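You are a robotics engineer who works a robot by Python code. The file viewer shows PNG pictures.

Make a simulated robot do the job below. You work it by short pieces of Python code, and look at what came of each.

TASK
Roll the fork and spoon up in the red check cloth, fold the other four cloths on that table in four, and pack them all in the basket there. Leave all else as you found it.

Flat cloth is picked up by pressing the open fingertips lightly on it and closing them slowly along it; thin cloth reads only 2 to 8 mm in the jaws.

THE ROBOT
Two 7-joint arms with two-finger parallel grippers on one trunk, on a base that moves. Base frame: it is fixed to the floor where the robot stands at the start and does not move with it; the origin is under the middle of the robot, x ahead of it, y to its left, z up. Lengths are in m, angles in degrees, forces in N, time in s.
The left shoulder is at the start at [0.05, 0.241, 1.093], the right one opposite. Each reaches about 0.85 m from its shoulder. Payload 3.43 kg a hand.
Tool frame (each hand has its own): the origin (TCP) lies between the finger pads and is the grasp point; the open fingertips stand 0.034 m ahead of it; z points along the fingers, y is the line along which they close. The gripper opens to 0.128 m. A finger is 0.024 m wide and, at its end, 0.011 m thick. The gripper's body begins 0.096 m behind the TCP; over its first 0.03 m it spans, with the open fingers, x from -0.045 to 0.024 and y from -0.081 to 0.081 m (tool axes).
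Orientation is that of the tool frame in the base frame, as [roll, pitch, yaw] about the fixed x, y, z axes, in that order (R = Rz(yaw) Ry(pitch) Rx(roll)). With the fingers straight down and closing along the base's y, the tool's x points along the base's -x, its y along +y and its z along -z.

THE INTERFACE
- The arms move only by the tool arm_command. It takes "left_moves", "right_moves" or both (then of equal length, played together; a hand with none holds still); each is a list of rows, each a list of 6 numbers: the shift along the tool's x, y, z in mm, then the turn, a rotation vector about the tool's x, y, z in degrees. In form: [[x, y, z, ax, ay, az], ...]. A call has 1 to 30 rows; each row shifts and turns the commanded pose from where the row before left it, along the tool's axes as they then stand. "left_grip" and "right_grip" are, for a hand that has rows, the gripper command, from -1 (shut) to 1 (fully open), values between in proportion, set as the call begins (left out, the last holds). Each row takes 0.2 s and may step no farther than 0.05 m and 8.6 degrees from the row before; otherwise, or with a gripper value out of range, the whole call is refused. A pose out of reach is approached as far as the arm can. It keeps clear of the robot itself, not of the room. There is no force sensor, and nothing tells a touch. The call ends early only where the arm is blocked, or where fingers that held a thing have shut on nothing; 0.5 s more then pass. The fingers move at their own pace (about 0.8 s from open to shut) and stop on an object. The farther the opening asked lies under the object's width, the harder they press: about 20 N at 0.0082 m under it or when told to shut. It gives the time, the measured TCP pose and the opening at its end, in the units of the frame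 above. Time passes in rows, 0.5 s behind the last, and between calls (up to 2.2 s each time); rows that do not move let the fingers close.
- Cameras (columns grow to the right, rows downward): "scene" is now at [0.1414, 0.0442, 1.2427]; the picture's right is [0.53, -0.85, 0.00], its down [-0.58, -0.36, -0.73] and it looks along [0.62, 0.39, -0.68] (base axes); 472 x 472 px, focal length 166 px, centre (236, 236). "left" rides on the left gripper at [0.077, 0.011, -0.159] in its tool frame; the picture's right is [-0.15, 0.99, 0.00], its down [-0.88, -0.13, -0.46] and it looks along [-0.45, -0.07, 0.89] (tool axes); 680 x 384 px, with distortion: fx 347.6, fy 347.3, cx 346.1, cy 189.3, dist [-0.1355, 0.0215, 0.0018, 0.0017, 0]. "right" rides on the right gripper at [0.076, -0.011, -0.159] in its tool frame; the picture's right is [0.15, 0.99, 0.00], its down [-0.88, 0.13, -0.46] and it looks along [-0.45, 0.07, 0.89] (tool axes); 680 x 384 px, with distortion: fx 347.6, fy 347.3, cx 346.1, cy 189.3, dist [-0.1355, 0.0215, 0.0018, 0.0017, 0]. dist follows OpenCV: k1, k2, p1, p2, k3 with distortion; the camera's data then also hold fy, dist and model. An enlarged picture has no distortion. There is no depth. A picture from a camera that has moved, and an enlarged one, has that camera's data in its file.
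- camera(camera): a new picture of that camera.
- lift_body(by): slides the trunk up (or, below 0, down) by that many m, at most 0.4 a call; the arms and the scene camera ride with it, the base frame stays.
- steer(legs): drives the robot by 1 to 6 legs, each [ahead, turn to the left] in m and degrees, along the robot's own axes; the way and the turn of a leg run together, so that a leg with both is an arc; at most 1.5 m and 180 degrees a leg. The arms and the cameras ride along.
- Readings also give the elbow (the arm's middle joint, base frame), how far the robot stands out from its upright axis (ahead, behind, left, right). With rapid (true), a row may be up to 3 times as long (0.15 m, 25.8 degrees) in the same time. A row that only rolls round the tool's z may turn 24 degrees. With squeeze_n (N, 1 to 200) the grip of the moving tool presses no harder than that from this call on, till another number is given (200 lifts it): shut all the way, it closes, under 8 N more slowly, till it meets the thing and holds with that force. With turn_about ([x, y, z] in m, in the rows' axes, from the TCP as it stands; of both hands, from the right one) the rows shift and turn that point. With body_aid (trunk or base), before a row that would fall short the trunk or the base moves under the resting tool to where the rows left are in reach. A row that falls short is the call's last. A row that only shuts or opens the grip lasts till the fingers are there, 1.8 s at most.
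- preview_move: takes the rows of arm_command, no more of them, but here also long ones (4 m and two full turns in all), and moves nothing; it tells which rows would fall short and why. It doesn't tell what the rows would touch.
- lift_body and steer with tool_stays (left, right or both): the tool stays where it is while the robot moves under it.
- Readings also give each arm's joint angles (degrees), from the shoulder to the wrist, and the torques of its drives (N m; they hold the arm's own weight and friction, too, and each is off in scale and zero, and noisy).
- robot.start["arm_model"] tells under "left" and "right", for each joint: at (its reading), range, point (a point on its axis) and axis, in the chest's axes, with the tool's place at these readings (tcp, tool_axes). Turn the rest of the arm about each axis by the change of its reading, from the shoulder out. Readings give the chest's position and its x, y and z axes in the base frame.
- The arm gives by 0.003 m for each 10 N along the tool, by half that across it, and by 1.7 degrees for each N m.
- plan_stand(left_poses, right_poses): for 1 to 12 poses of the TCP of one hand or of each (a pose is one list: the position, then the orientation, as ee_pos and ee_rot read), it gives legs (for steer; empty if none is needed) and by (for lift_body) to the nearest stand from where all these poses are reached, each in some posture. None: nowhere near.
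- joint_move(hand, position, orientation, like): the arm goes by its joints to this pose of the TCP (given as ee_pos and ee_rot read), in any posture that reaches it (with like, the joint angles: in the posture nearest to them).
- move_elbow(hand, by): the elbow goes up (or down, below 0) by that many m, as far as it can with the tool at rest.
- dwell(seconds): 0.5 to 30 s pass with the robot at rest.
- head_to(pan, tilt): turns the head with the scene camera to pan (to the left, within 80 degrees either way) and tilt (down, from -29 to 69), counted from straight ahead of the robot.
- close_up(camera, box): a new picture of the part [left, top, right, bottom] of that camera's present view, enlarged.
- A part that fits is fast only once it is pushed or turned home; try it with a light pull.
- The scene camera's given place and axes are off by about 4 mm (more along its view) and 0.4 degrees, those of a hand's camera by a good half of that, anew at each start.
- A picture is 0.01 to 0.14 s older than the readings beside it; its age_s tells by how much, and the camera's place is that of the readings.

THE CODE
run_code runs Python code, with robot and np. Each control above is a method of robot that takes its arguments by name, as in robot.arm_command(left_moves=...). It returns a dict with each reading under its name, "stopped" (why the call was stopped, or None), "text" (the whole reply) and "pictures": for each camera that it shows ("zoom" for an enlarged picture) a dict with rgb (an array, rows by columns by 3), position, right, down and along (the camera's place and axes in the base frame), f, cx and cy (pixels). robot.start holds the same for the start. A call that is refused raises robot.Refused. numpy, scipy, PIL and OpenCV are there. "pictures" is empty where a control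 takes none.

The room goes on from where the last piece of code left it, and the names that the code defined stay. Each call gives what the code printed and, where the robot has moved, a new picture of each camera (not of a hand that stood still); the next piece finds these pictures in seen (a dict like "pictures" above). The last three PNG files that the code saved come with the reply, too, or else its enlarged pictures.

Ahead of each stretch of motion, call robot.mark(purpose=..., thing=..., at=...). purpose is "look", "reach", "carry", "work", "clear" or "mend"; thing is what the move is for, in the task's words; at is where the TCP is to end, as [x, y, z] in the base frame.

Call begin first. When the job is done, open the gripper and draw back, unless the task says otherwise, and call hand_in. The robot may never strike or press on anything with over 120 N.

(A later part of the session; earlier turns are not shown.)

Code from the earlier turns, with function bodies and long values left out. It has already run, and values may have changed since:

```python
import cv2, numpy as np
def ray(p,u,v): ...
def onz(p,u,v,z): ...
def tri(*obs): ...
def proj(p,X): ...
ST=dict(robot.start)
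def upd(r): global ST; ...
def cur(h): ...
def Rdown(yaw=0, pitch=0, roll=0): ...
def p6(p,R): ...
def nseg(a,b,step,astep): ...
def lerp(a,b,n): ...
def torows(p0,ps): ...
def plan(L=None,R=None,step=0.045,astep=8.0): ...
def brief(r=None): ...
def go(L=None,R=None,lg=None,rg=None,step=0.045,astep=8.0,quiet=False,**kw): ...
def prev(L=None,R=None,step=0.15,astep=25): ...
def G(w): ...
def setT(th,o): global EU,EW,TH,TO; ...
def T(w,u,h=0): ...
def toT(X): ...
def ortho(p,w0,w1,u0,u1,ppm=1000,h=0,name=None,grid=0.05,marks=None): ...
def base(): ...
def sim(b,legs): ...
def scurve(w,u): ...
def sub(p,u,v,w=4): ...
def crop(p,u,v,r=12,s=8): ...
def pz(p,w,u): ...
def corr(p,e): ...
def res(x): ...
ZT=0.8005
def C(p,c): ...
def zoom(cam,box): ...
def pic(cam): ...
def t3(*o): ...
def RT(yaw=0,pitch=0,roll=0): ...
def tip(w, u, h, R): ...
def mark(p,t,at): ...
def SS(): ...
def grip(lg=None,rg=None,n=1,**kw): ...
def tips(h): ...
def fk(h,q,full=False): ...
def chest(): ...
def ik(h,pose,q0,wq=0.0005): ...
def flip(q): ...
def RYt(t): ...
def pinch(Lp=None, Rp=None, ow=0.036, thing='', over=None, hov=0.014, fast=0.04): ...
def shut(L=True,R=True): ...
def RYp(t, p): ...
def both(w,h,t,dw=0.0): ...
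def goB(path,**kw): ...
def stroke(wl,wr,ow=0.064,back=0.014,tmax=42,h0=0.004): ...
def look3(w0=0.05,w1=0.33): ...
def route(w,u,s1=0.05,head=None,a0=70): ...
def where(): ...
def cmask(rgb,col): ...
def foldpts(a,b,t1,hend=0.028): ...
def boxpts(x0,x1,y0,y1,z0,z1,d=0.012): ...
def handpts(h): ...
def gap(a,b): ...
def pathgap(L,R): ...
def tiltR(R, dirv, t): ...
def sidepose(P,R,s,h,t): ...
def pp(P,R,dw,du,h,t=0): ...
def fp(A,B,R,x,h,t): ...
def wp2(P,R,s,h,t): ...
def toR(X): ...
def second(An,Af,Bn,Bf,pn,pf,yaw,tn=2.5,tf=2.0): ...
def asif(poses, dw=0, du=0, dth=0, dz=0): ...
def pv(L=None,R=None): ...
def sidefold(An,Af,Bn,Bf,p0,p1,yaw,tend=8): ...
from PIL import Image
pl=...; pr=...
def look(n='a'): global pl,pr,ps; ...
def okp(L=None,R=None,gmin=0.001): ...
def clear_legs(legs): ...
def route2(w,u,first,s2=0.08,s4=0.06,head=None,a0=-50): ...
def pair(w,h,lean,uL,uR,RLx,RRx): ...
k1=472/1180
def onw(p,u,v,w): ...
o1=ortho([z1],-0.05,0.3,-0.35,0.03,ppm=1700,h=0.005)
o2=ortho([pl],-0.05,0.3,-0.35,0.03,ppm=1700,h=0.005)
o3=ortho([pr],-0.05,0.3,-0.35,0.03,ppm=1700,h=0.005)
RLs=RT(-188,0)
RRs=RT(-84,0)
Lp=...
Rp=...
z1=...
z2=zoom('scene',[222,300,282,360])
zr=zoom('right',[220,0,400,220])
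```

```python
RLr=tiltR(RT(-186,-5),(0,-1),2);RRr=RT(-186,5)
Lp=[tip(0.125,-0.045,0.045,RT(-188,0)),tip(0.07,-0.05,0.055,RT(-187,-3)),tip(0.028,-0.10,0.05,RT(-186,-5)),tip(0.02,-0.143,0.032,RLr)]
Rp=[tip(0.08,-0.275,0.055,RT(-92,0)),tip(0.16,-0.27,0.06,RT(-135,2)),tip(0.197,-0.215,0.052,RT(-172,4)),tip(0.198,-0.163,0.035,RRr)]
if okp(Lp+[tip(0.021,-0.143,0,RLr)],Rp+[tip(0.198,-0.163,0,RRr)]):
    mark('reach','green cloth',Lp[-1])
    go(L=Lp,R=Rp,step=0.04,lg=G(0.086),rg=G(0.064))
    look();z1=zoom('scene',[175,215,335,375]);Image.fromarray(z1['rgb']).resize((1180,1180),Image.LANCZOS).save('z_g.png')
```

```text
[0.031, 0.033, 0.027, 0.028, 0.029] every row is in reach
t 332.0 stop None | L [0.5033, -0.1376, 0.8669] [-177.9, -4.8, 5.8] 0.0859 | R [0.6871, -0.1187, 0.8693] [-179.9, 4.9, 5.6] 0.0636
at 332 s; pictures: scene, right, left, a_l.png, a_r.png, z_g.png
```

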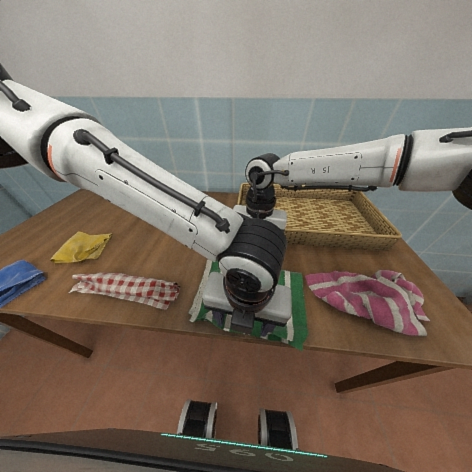

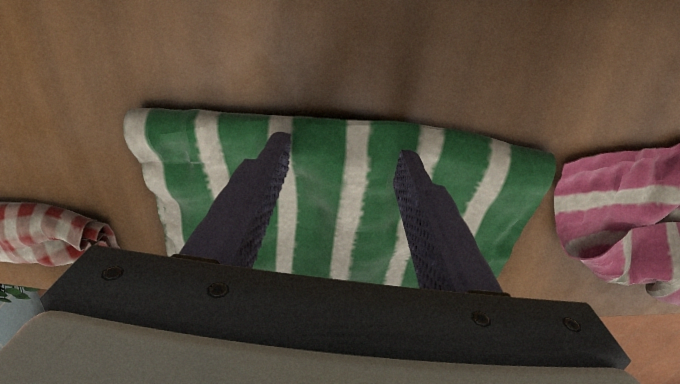

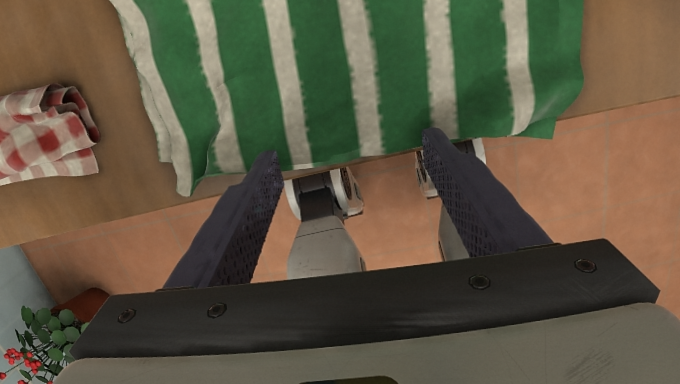

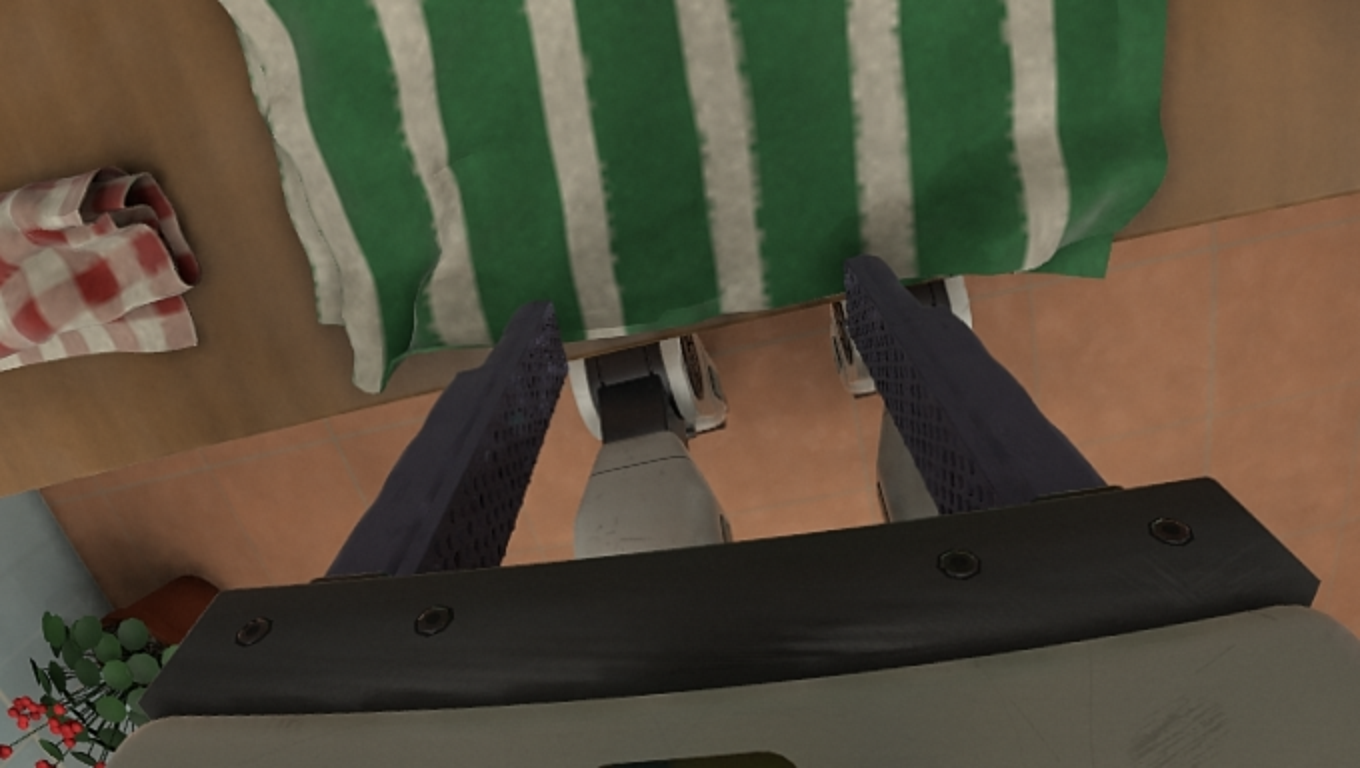

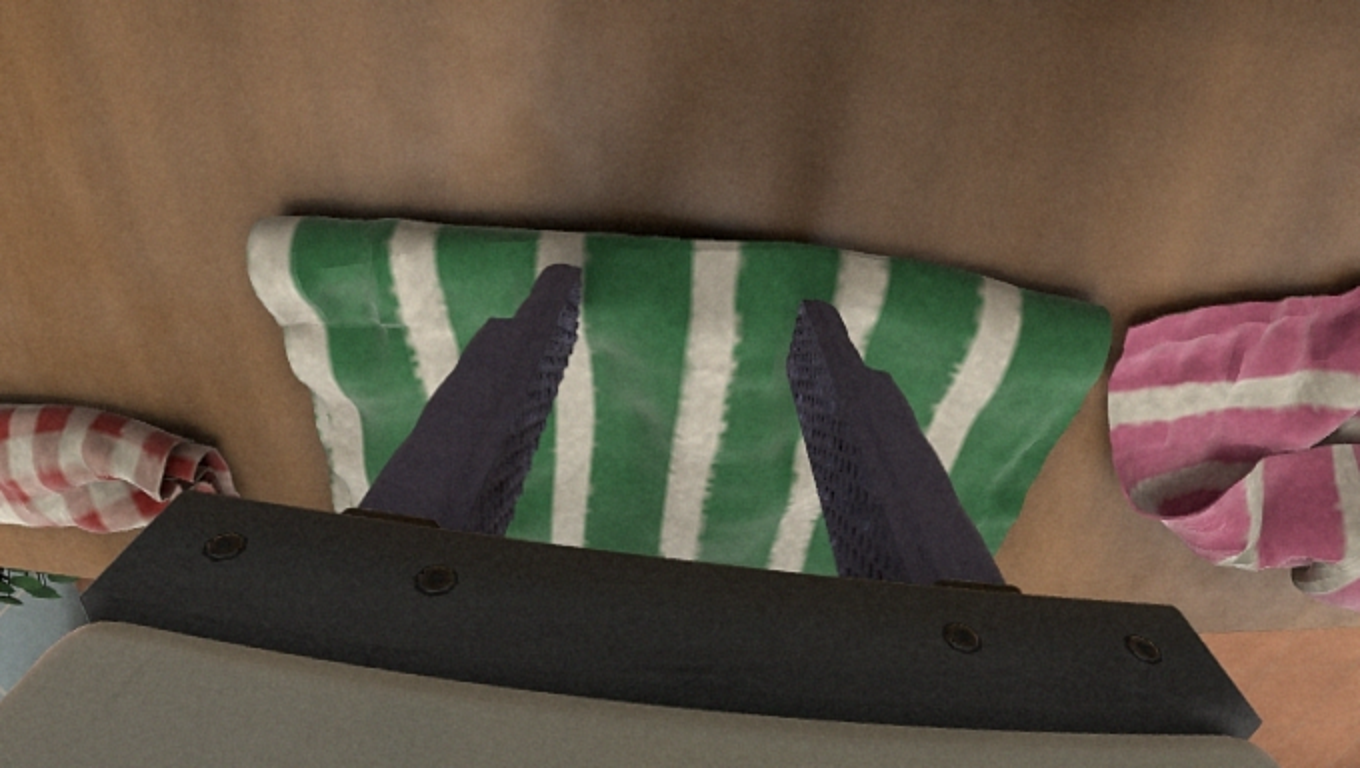

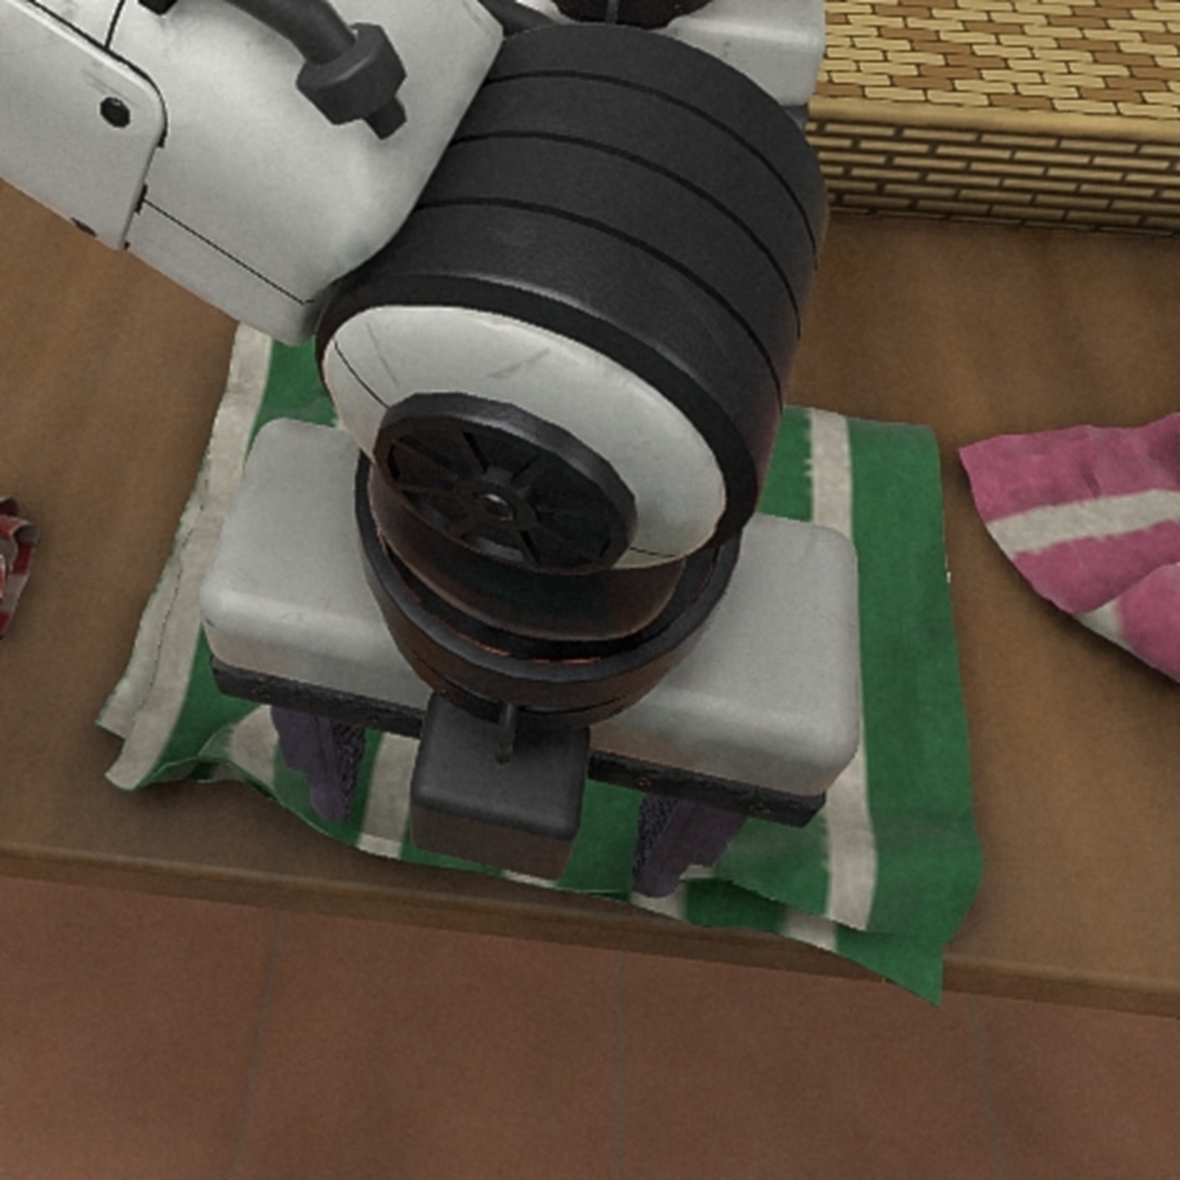

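```python
z2=zoom('scene',[222,305,302,355]);Image.fromarray(z2['rgb']).resize((1416,1416),Image.LANCZOS).save('z_g.png')
zl=zoom('left',[260,90,570,200]);Image.fromarray(zl['rgb']).resize((1360,770),Image.LANCZOS).save('z_l.png')
```

```text
at 332 s; pictures: z_g.png, z_l.png
```

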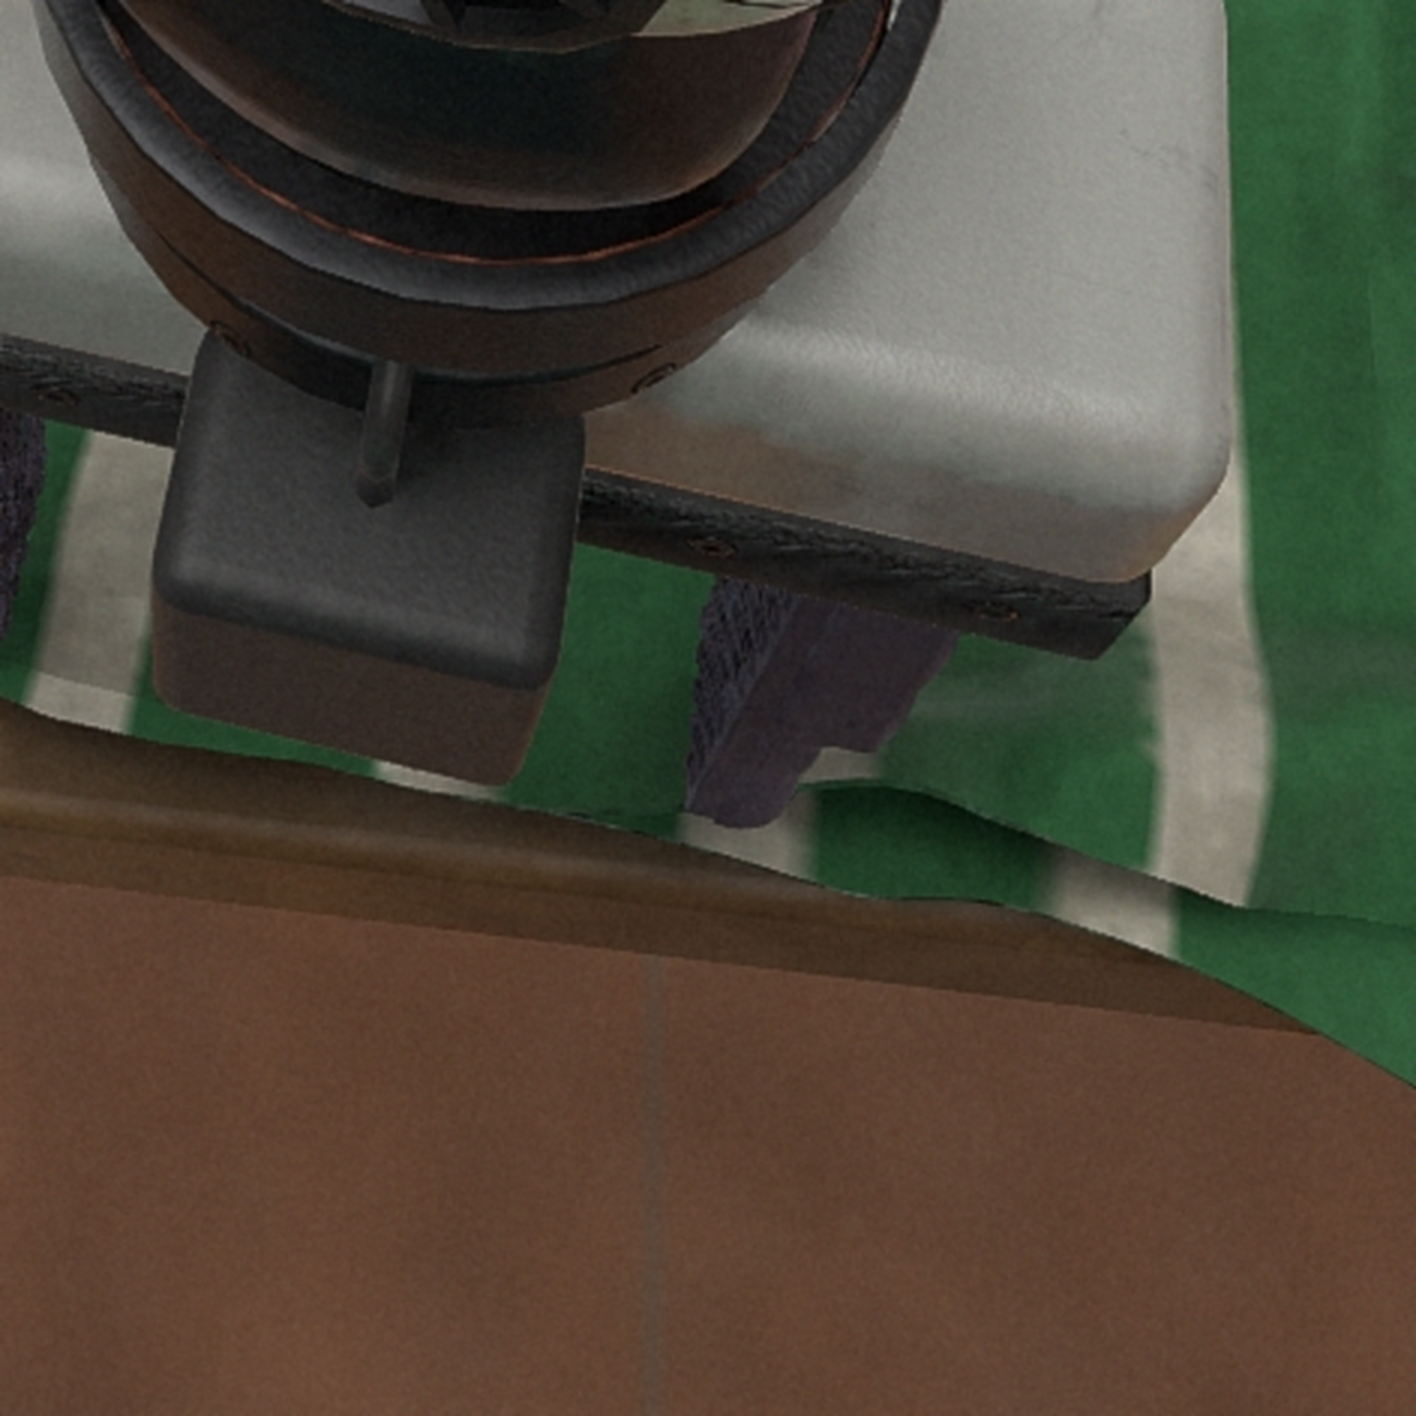

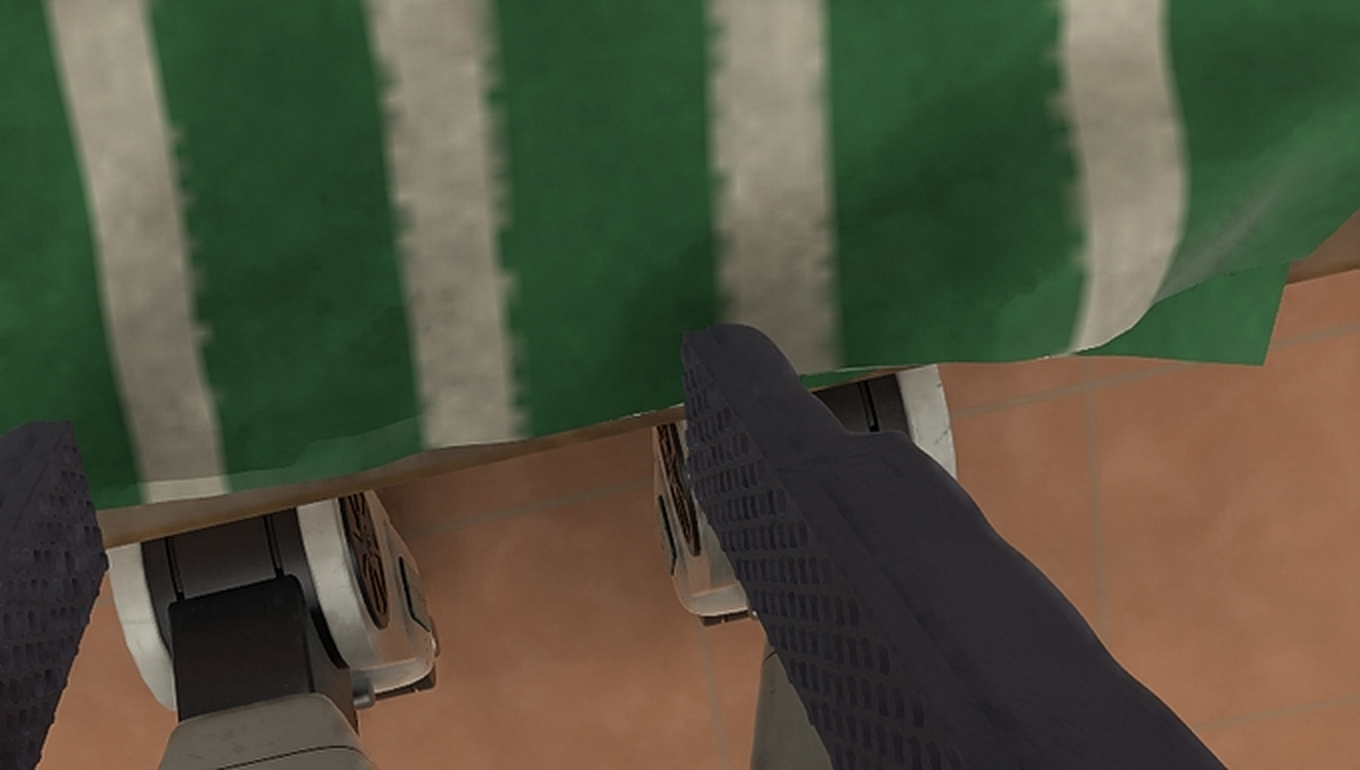

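```python
k3=1/3
for nm,a,b in [('top s3 R',(126,732),(230,493)),('top s4 L',(375,776),(426,448)),('top s4 R',(508,800),(528,438)),('top s5 R',(880,778),(843,368)),('top s6 L',(1148,876),(1068,352)),('top s6 R',(1247,905),(1152,307))]:
    print(nm,t3((z2,a[0]*k3,a[1]*k3),(zl,b[0]/2,b[1]/2)))
for nm,a in [('bot s5 L',(680,845)),('bot s5 R',(812,884)),('bot s6 L',(1035,912))]:
    print(nm,toT(onz(z2,a[0]*k3,a[1]*k3,ZT+0.002)))
print(tips('left'))
```

```text
top s3 R (array([ 0.012 , -0.1154,  0.0101]), [0.0009, 0.0009])
top s4 L (array([ 0.0112, -0.1482,  0.0076]), [0.0007, 0.0007])
top s4 R (array([ 0.0097, -0.1651,  0.0098]), [0.0002, 0.0002])
top s5 R (array([ 0.0133, -0.2116,  0.0224]), [0.0004, 0.0004])
top s6 L (array([ 0.0069, -0.2447,  0.0186]), [0.0001, 0.0001])
top s6 R (array([ 0.0079, -0.2597,  0.0097]), [0.0008, 0.0008])
bot s5 L [ 0.0092 -0.188   0.002 ]
bot s5 R [ 0.0065 -0.205   0.002 ]
bot s6 L [ 0.0063 -0.2336  0.002 ]
[ 0.02   -0.1432  0.0325]
at 332 s; pictures: none, as the robot has not moved
```

```python
Lp=[tip(-0.007,-0.139,0.018,RLr),tip(-0.007,-0.139,0.0056,RLr),tip(0.024,-0.1425,0.0052,RLr),tip(0.024,-0.1425,0.0,RLr)]
Rp=[tip(0.198,-0.163,0.014,RRr),tip(0.198,-0.163,0.0008,RRr),tip(0.198,-0.163,0.0008,RRr),tip(0.198,-0.163,0.0008,RRr)]
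if okp(Lp,Rp):
    mark('reach','green cloth',Lp[-1])
    go(L=Lp,R=Rp,step=[0.02,0.008,0.012,0.006]);print(tips('left'),tips('right'))
    look();z2=zoom('scene',[212,295,302,355]);Image.fromarray(z2['rgb']).resize((1180,1180),Image.LANCZOS).save('z_g.png')
```

```text
[0.035, 0.058, 0.027, 0.026] every row is in reach
t 334.0 stop None | L [0.507, -0.1358, 0.8372] [-178.5, -4.8, 5.8] 0.0853 | R [0.6871, -0.1195, 0.8363] [-180.0, 4.7, 5.8] 0.0636
[ 0.024  -0.1426  0.0028] [ 0.1979 -0.1639  0.0019]
at 334 s; pictures: scene, right, left, a_l.png, a_r.png, z_g.png
```

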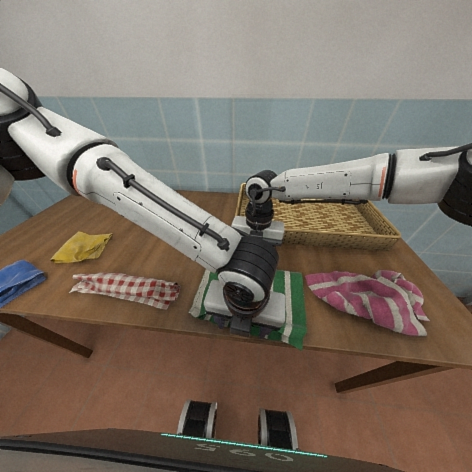

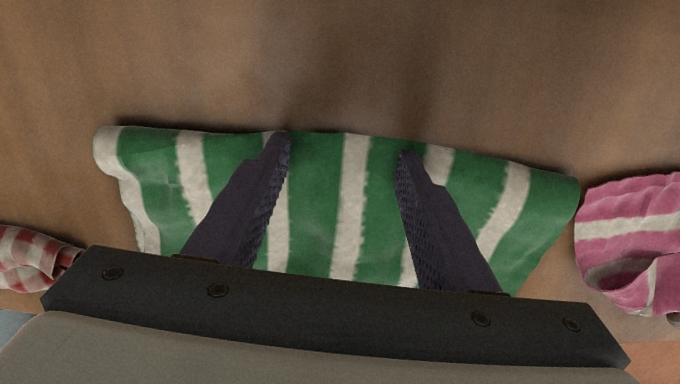

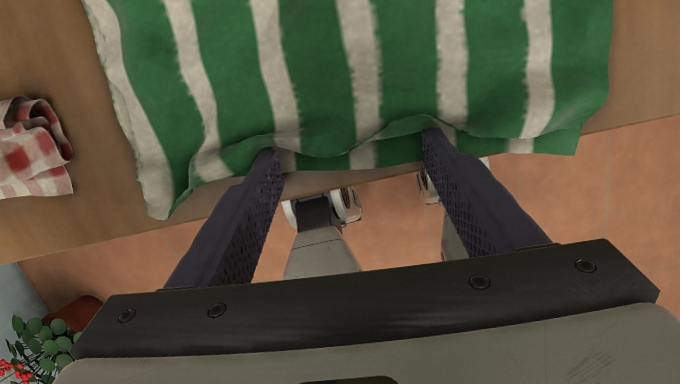

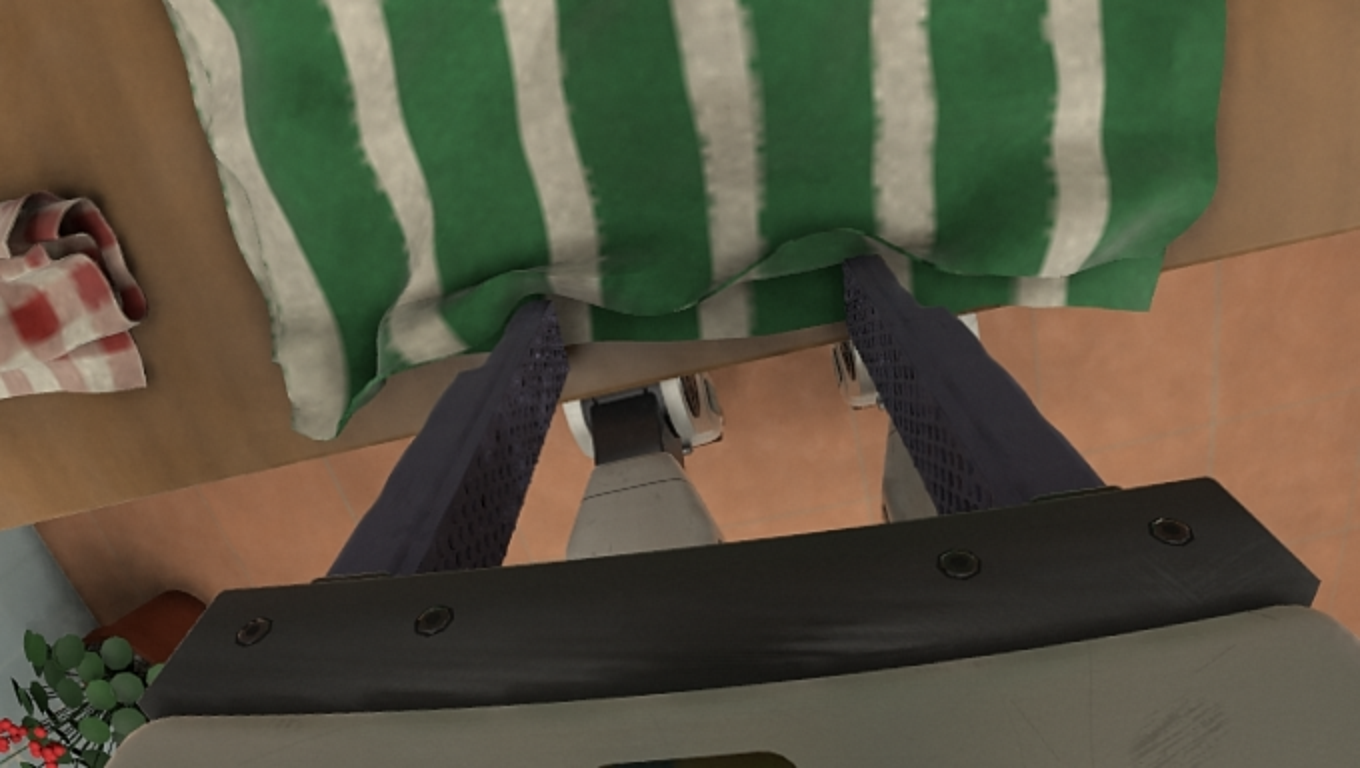

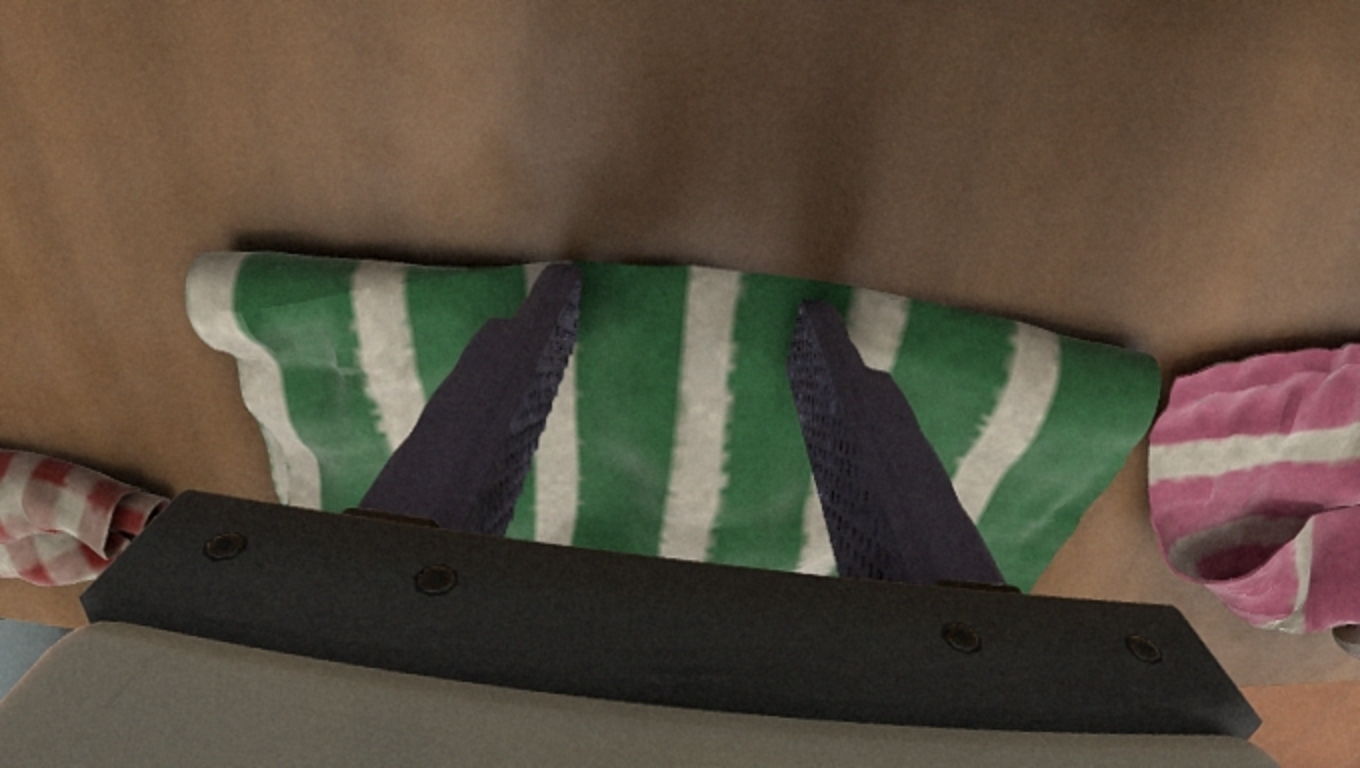

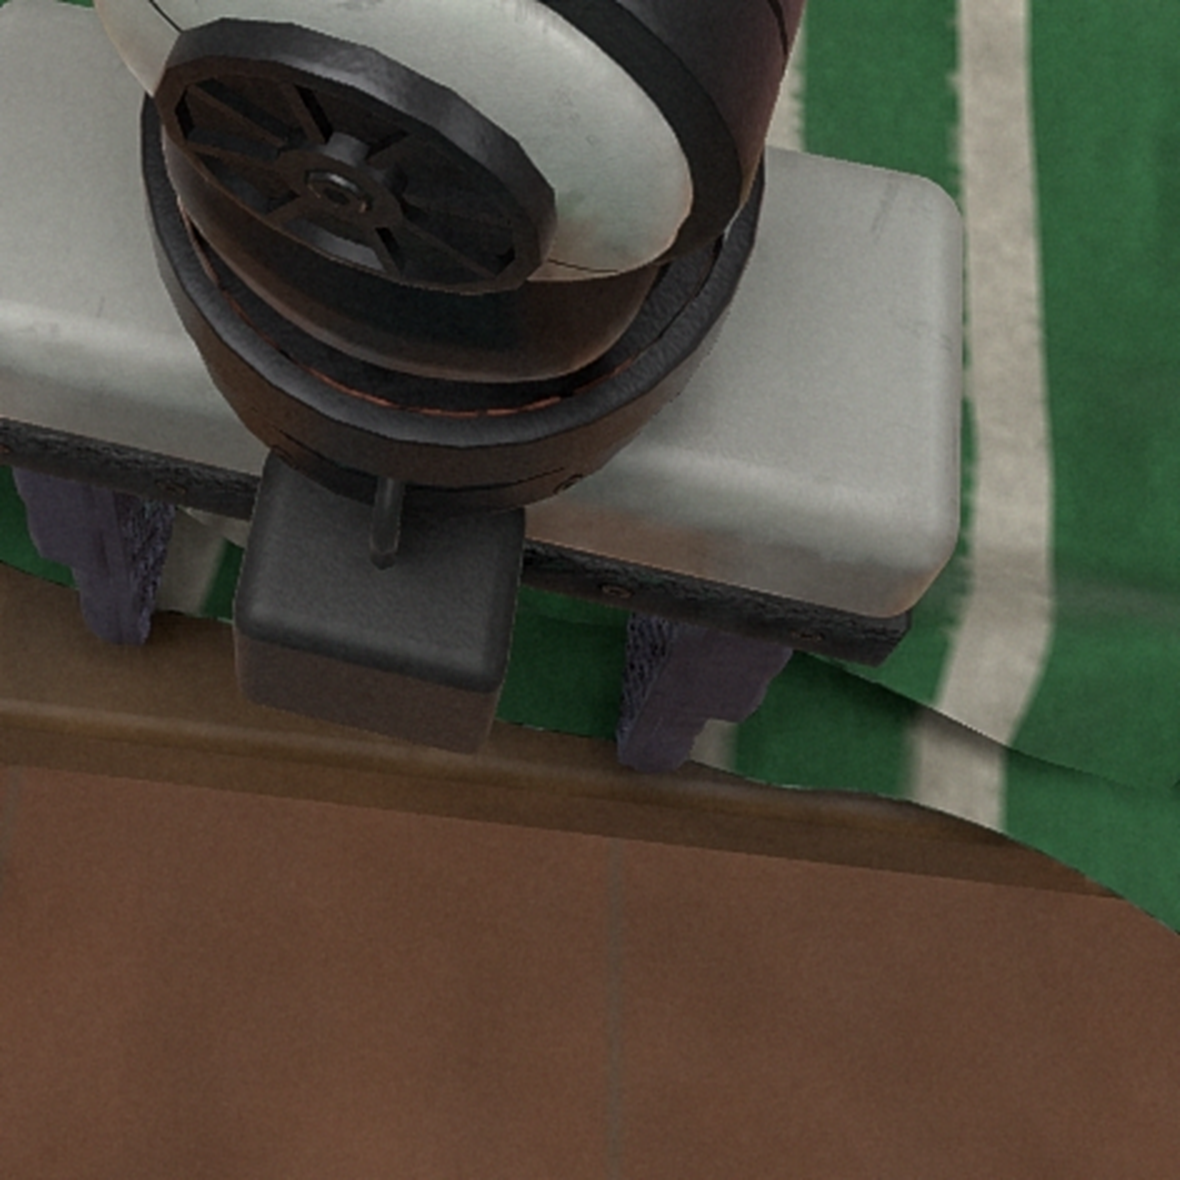

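```python
RLr=RT(-186,-5)
mark('work','green cloth',tip(0.025,-0.1425,0.0002,RLr))
go(L=[tip(0.025,-0.1425,0.0002,RLr)],R=[tip(0.198,-0.1635,0.0003,RRr)],quiet=True)
shut();print(tips('left'),tips('right'))
look();z2=zoom('scene',[185,255,325,375]);Image.fromarray(z2['rgb']).resize((1180,1180),Image.LANCZOS).save('z_g.png')
```

```text
t 340.5 stop None | L [0.5088, -0.1358, 0.836] [179.9, -5.2, 5.8] 0.0182 | R [0.6867, -0.1183, 0.8363] [-179.8, 5.1, 5.8] 0.0044
[ 0.0259 -0.1439  0.0016] [ 0.1975 -0.1625  0.0019]
at 341 s; pictures: scene, right, left, a_l.png, a_r.png, z_g.png
```

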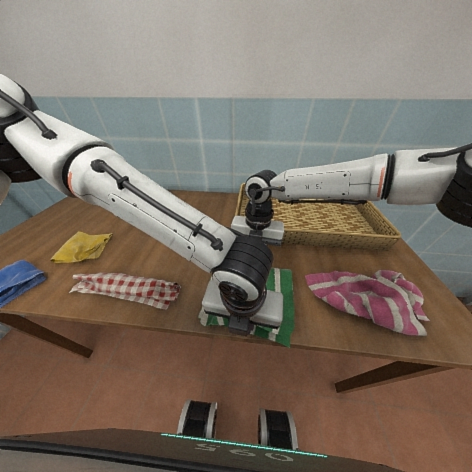

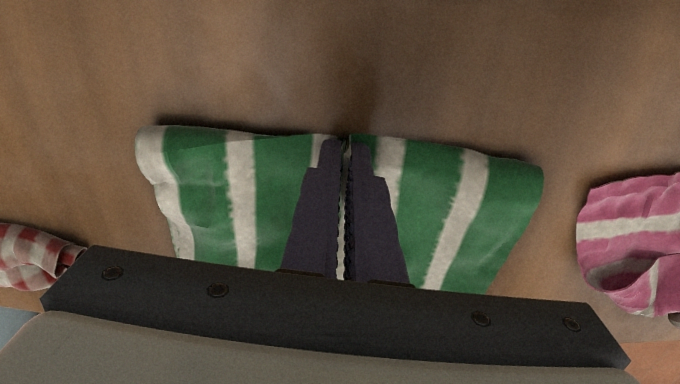

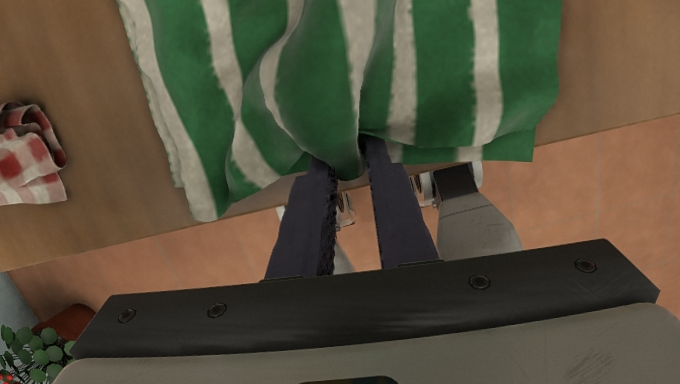

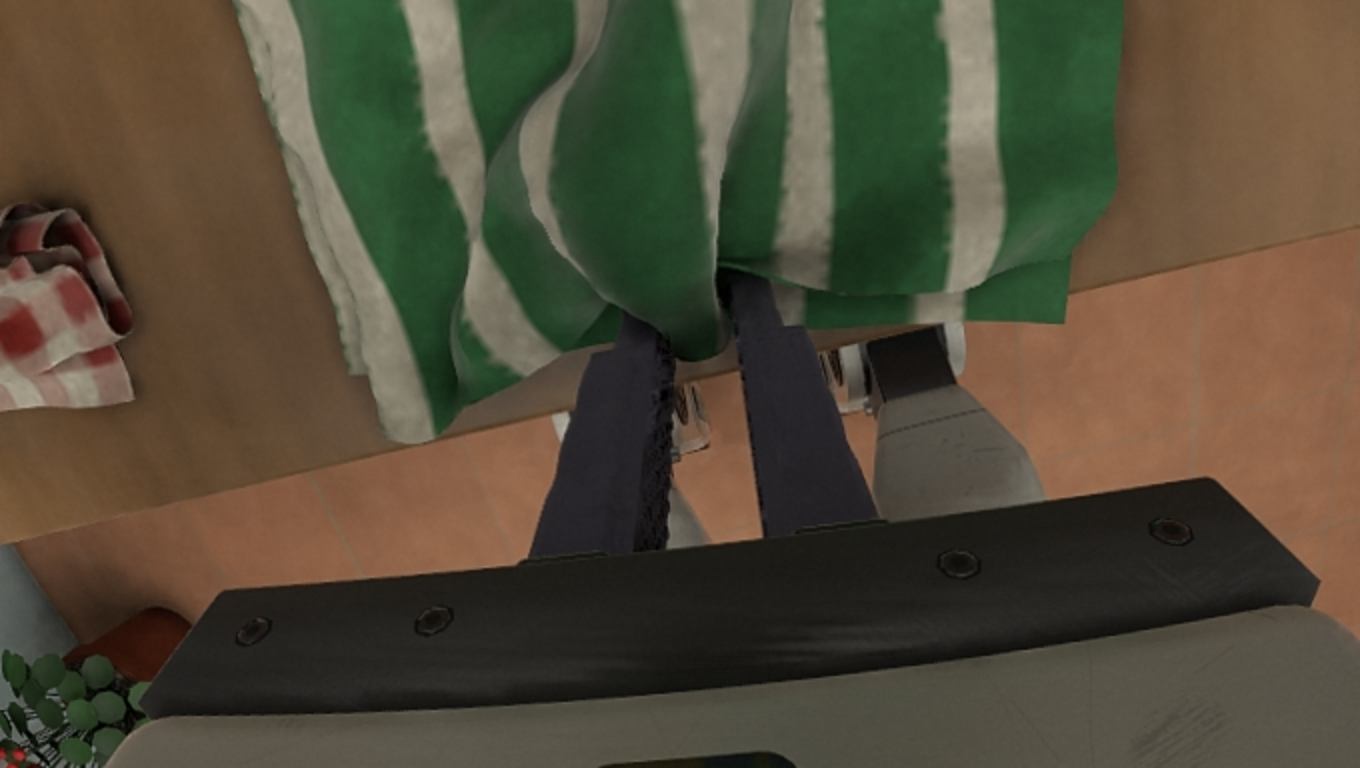

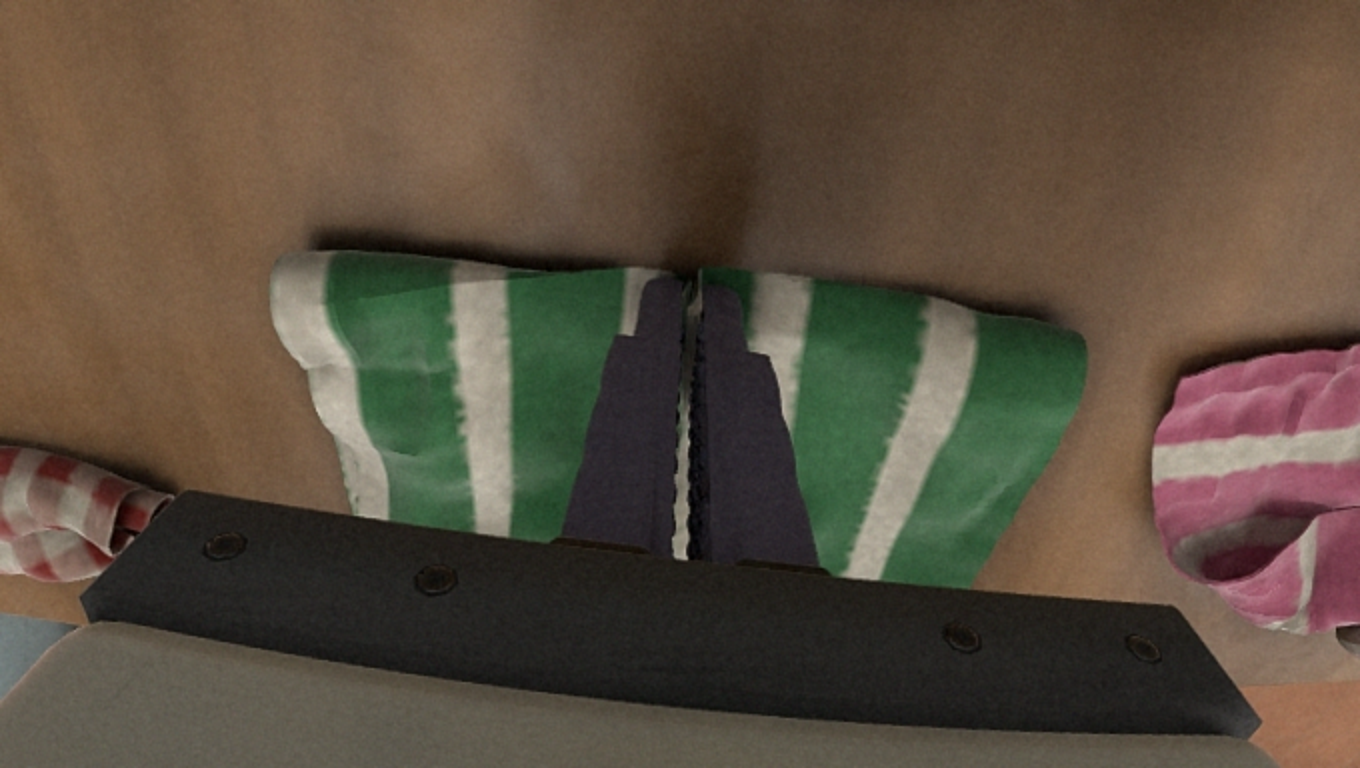

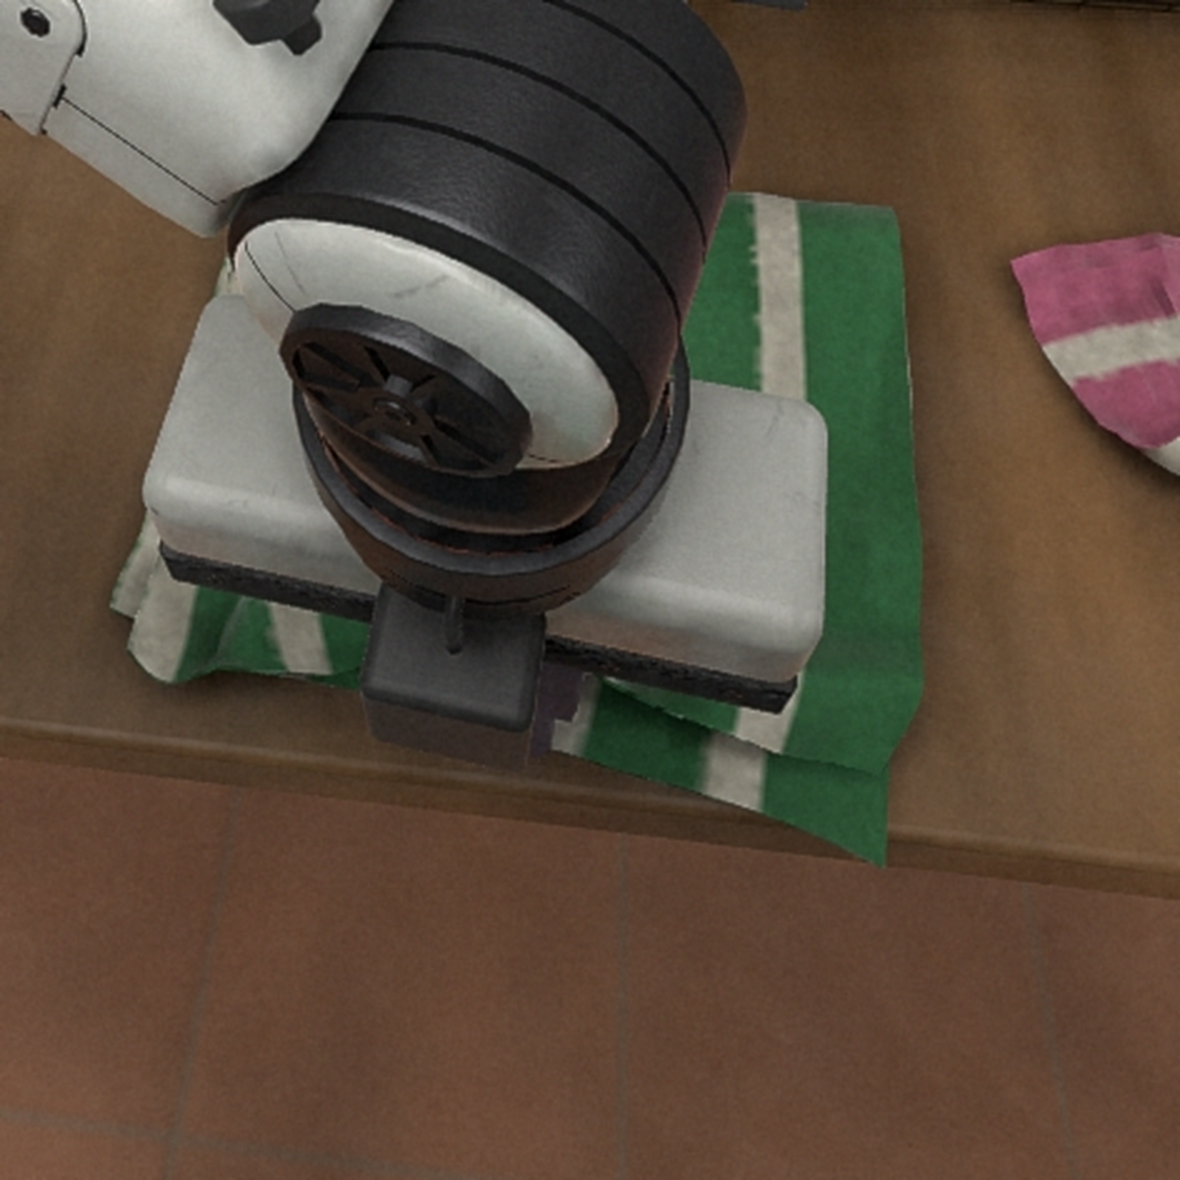

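```python
grip(-1,-1,squeeze_n=20)
if ST['left_grip_width']<0.012:
    Lp=[tip(0.032,-0.150,0.03,RLr),tip(0.04,-0.158,0.06,RT(-185,-4))]
    Rp=[tip(0.204,-0.167,0.03,RRr),tip(0.212,-0.172,0.06,RT(-185,5))]
    if okp(Lp,Rp):
        mark('work','green cloth',Lp[-1])
        go(L=Lp,R=Rp,step=0.015)
look();z2=zoom('scene',[185,255,325,375]);Image.fromarray(z2['rgb']).resize((1180,1180),Image.LANCZOS).save('z_g.png')
```

```text
t 341.4 stop None | L [0.5088, -0.1363, 0.836] [-179.9, -5.3, 5.6] 0.0074 | R [0.6868, -0.118, 0.8362] [179.8, 5.0, 5.8] 0.004
[0.025, 0.021] every row is in reach
t 342.9 stop None | L [0.5258, -0.1456, 0.8908] [-179.7, -3.8, 6.6] 0.0044 | R [0.7038, -0.1255, 0.8925] [-179.7, 5.1, 7.0] 0.004
at 343 s; pictures: scene, right, left, a_l.png, a_r.png, z_g.png
```

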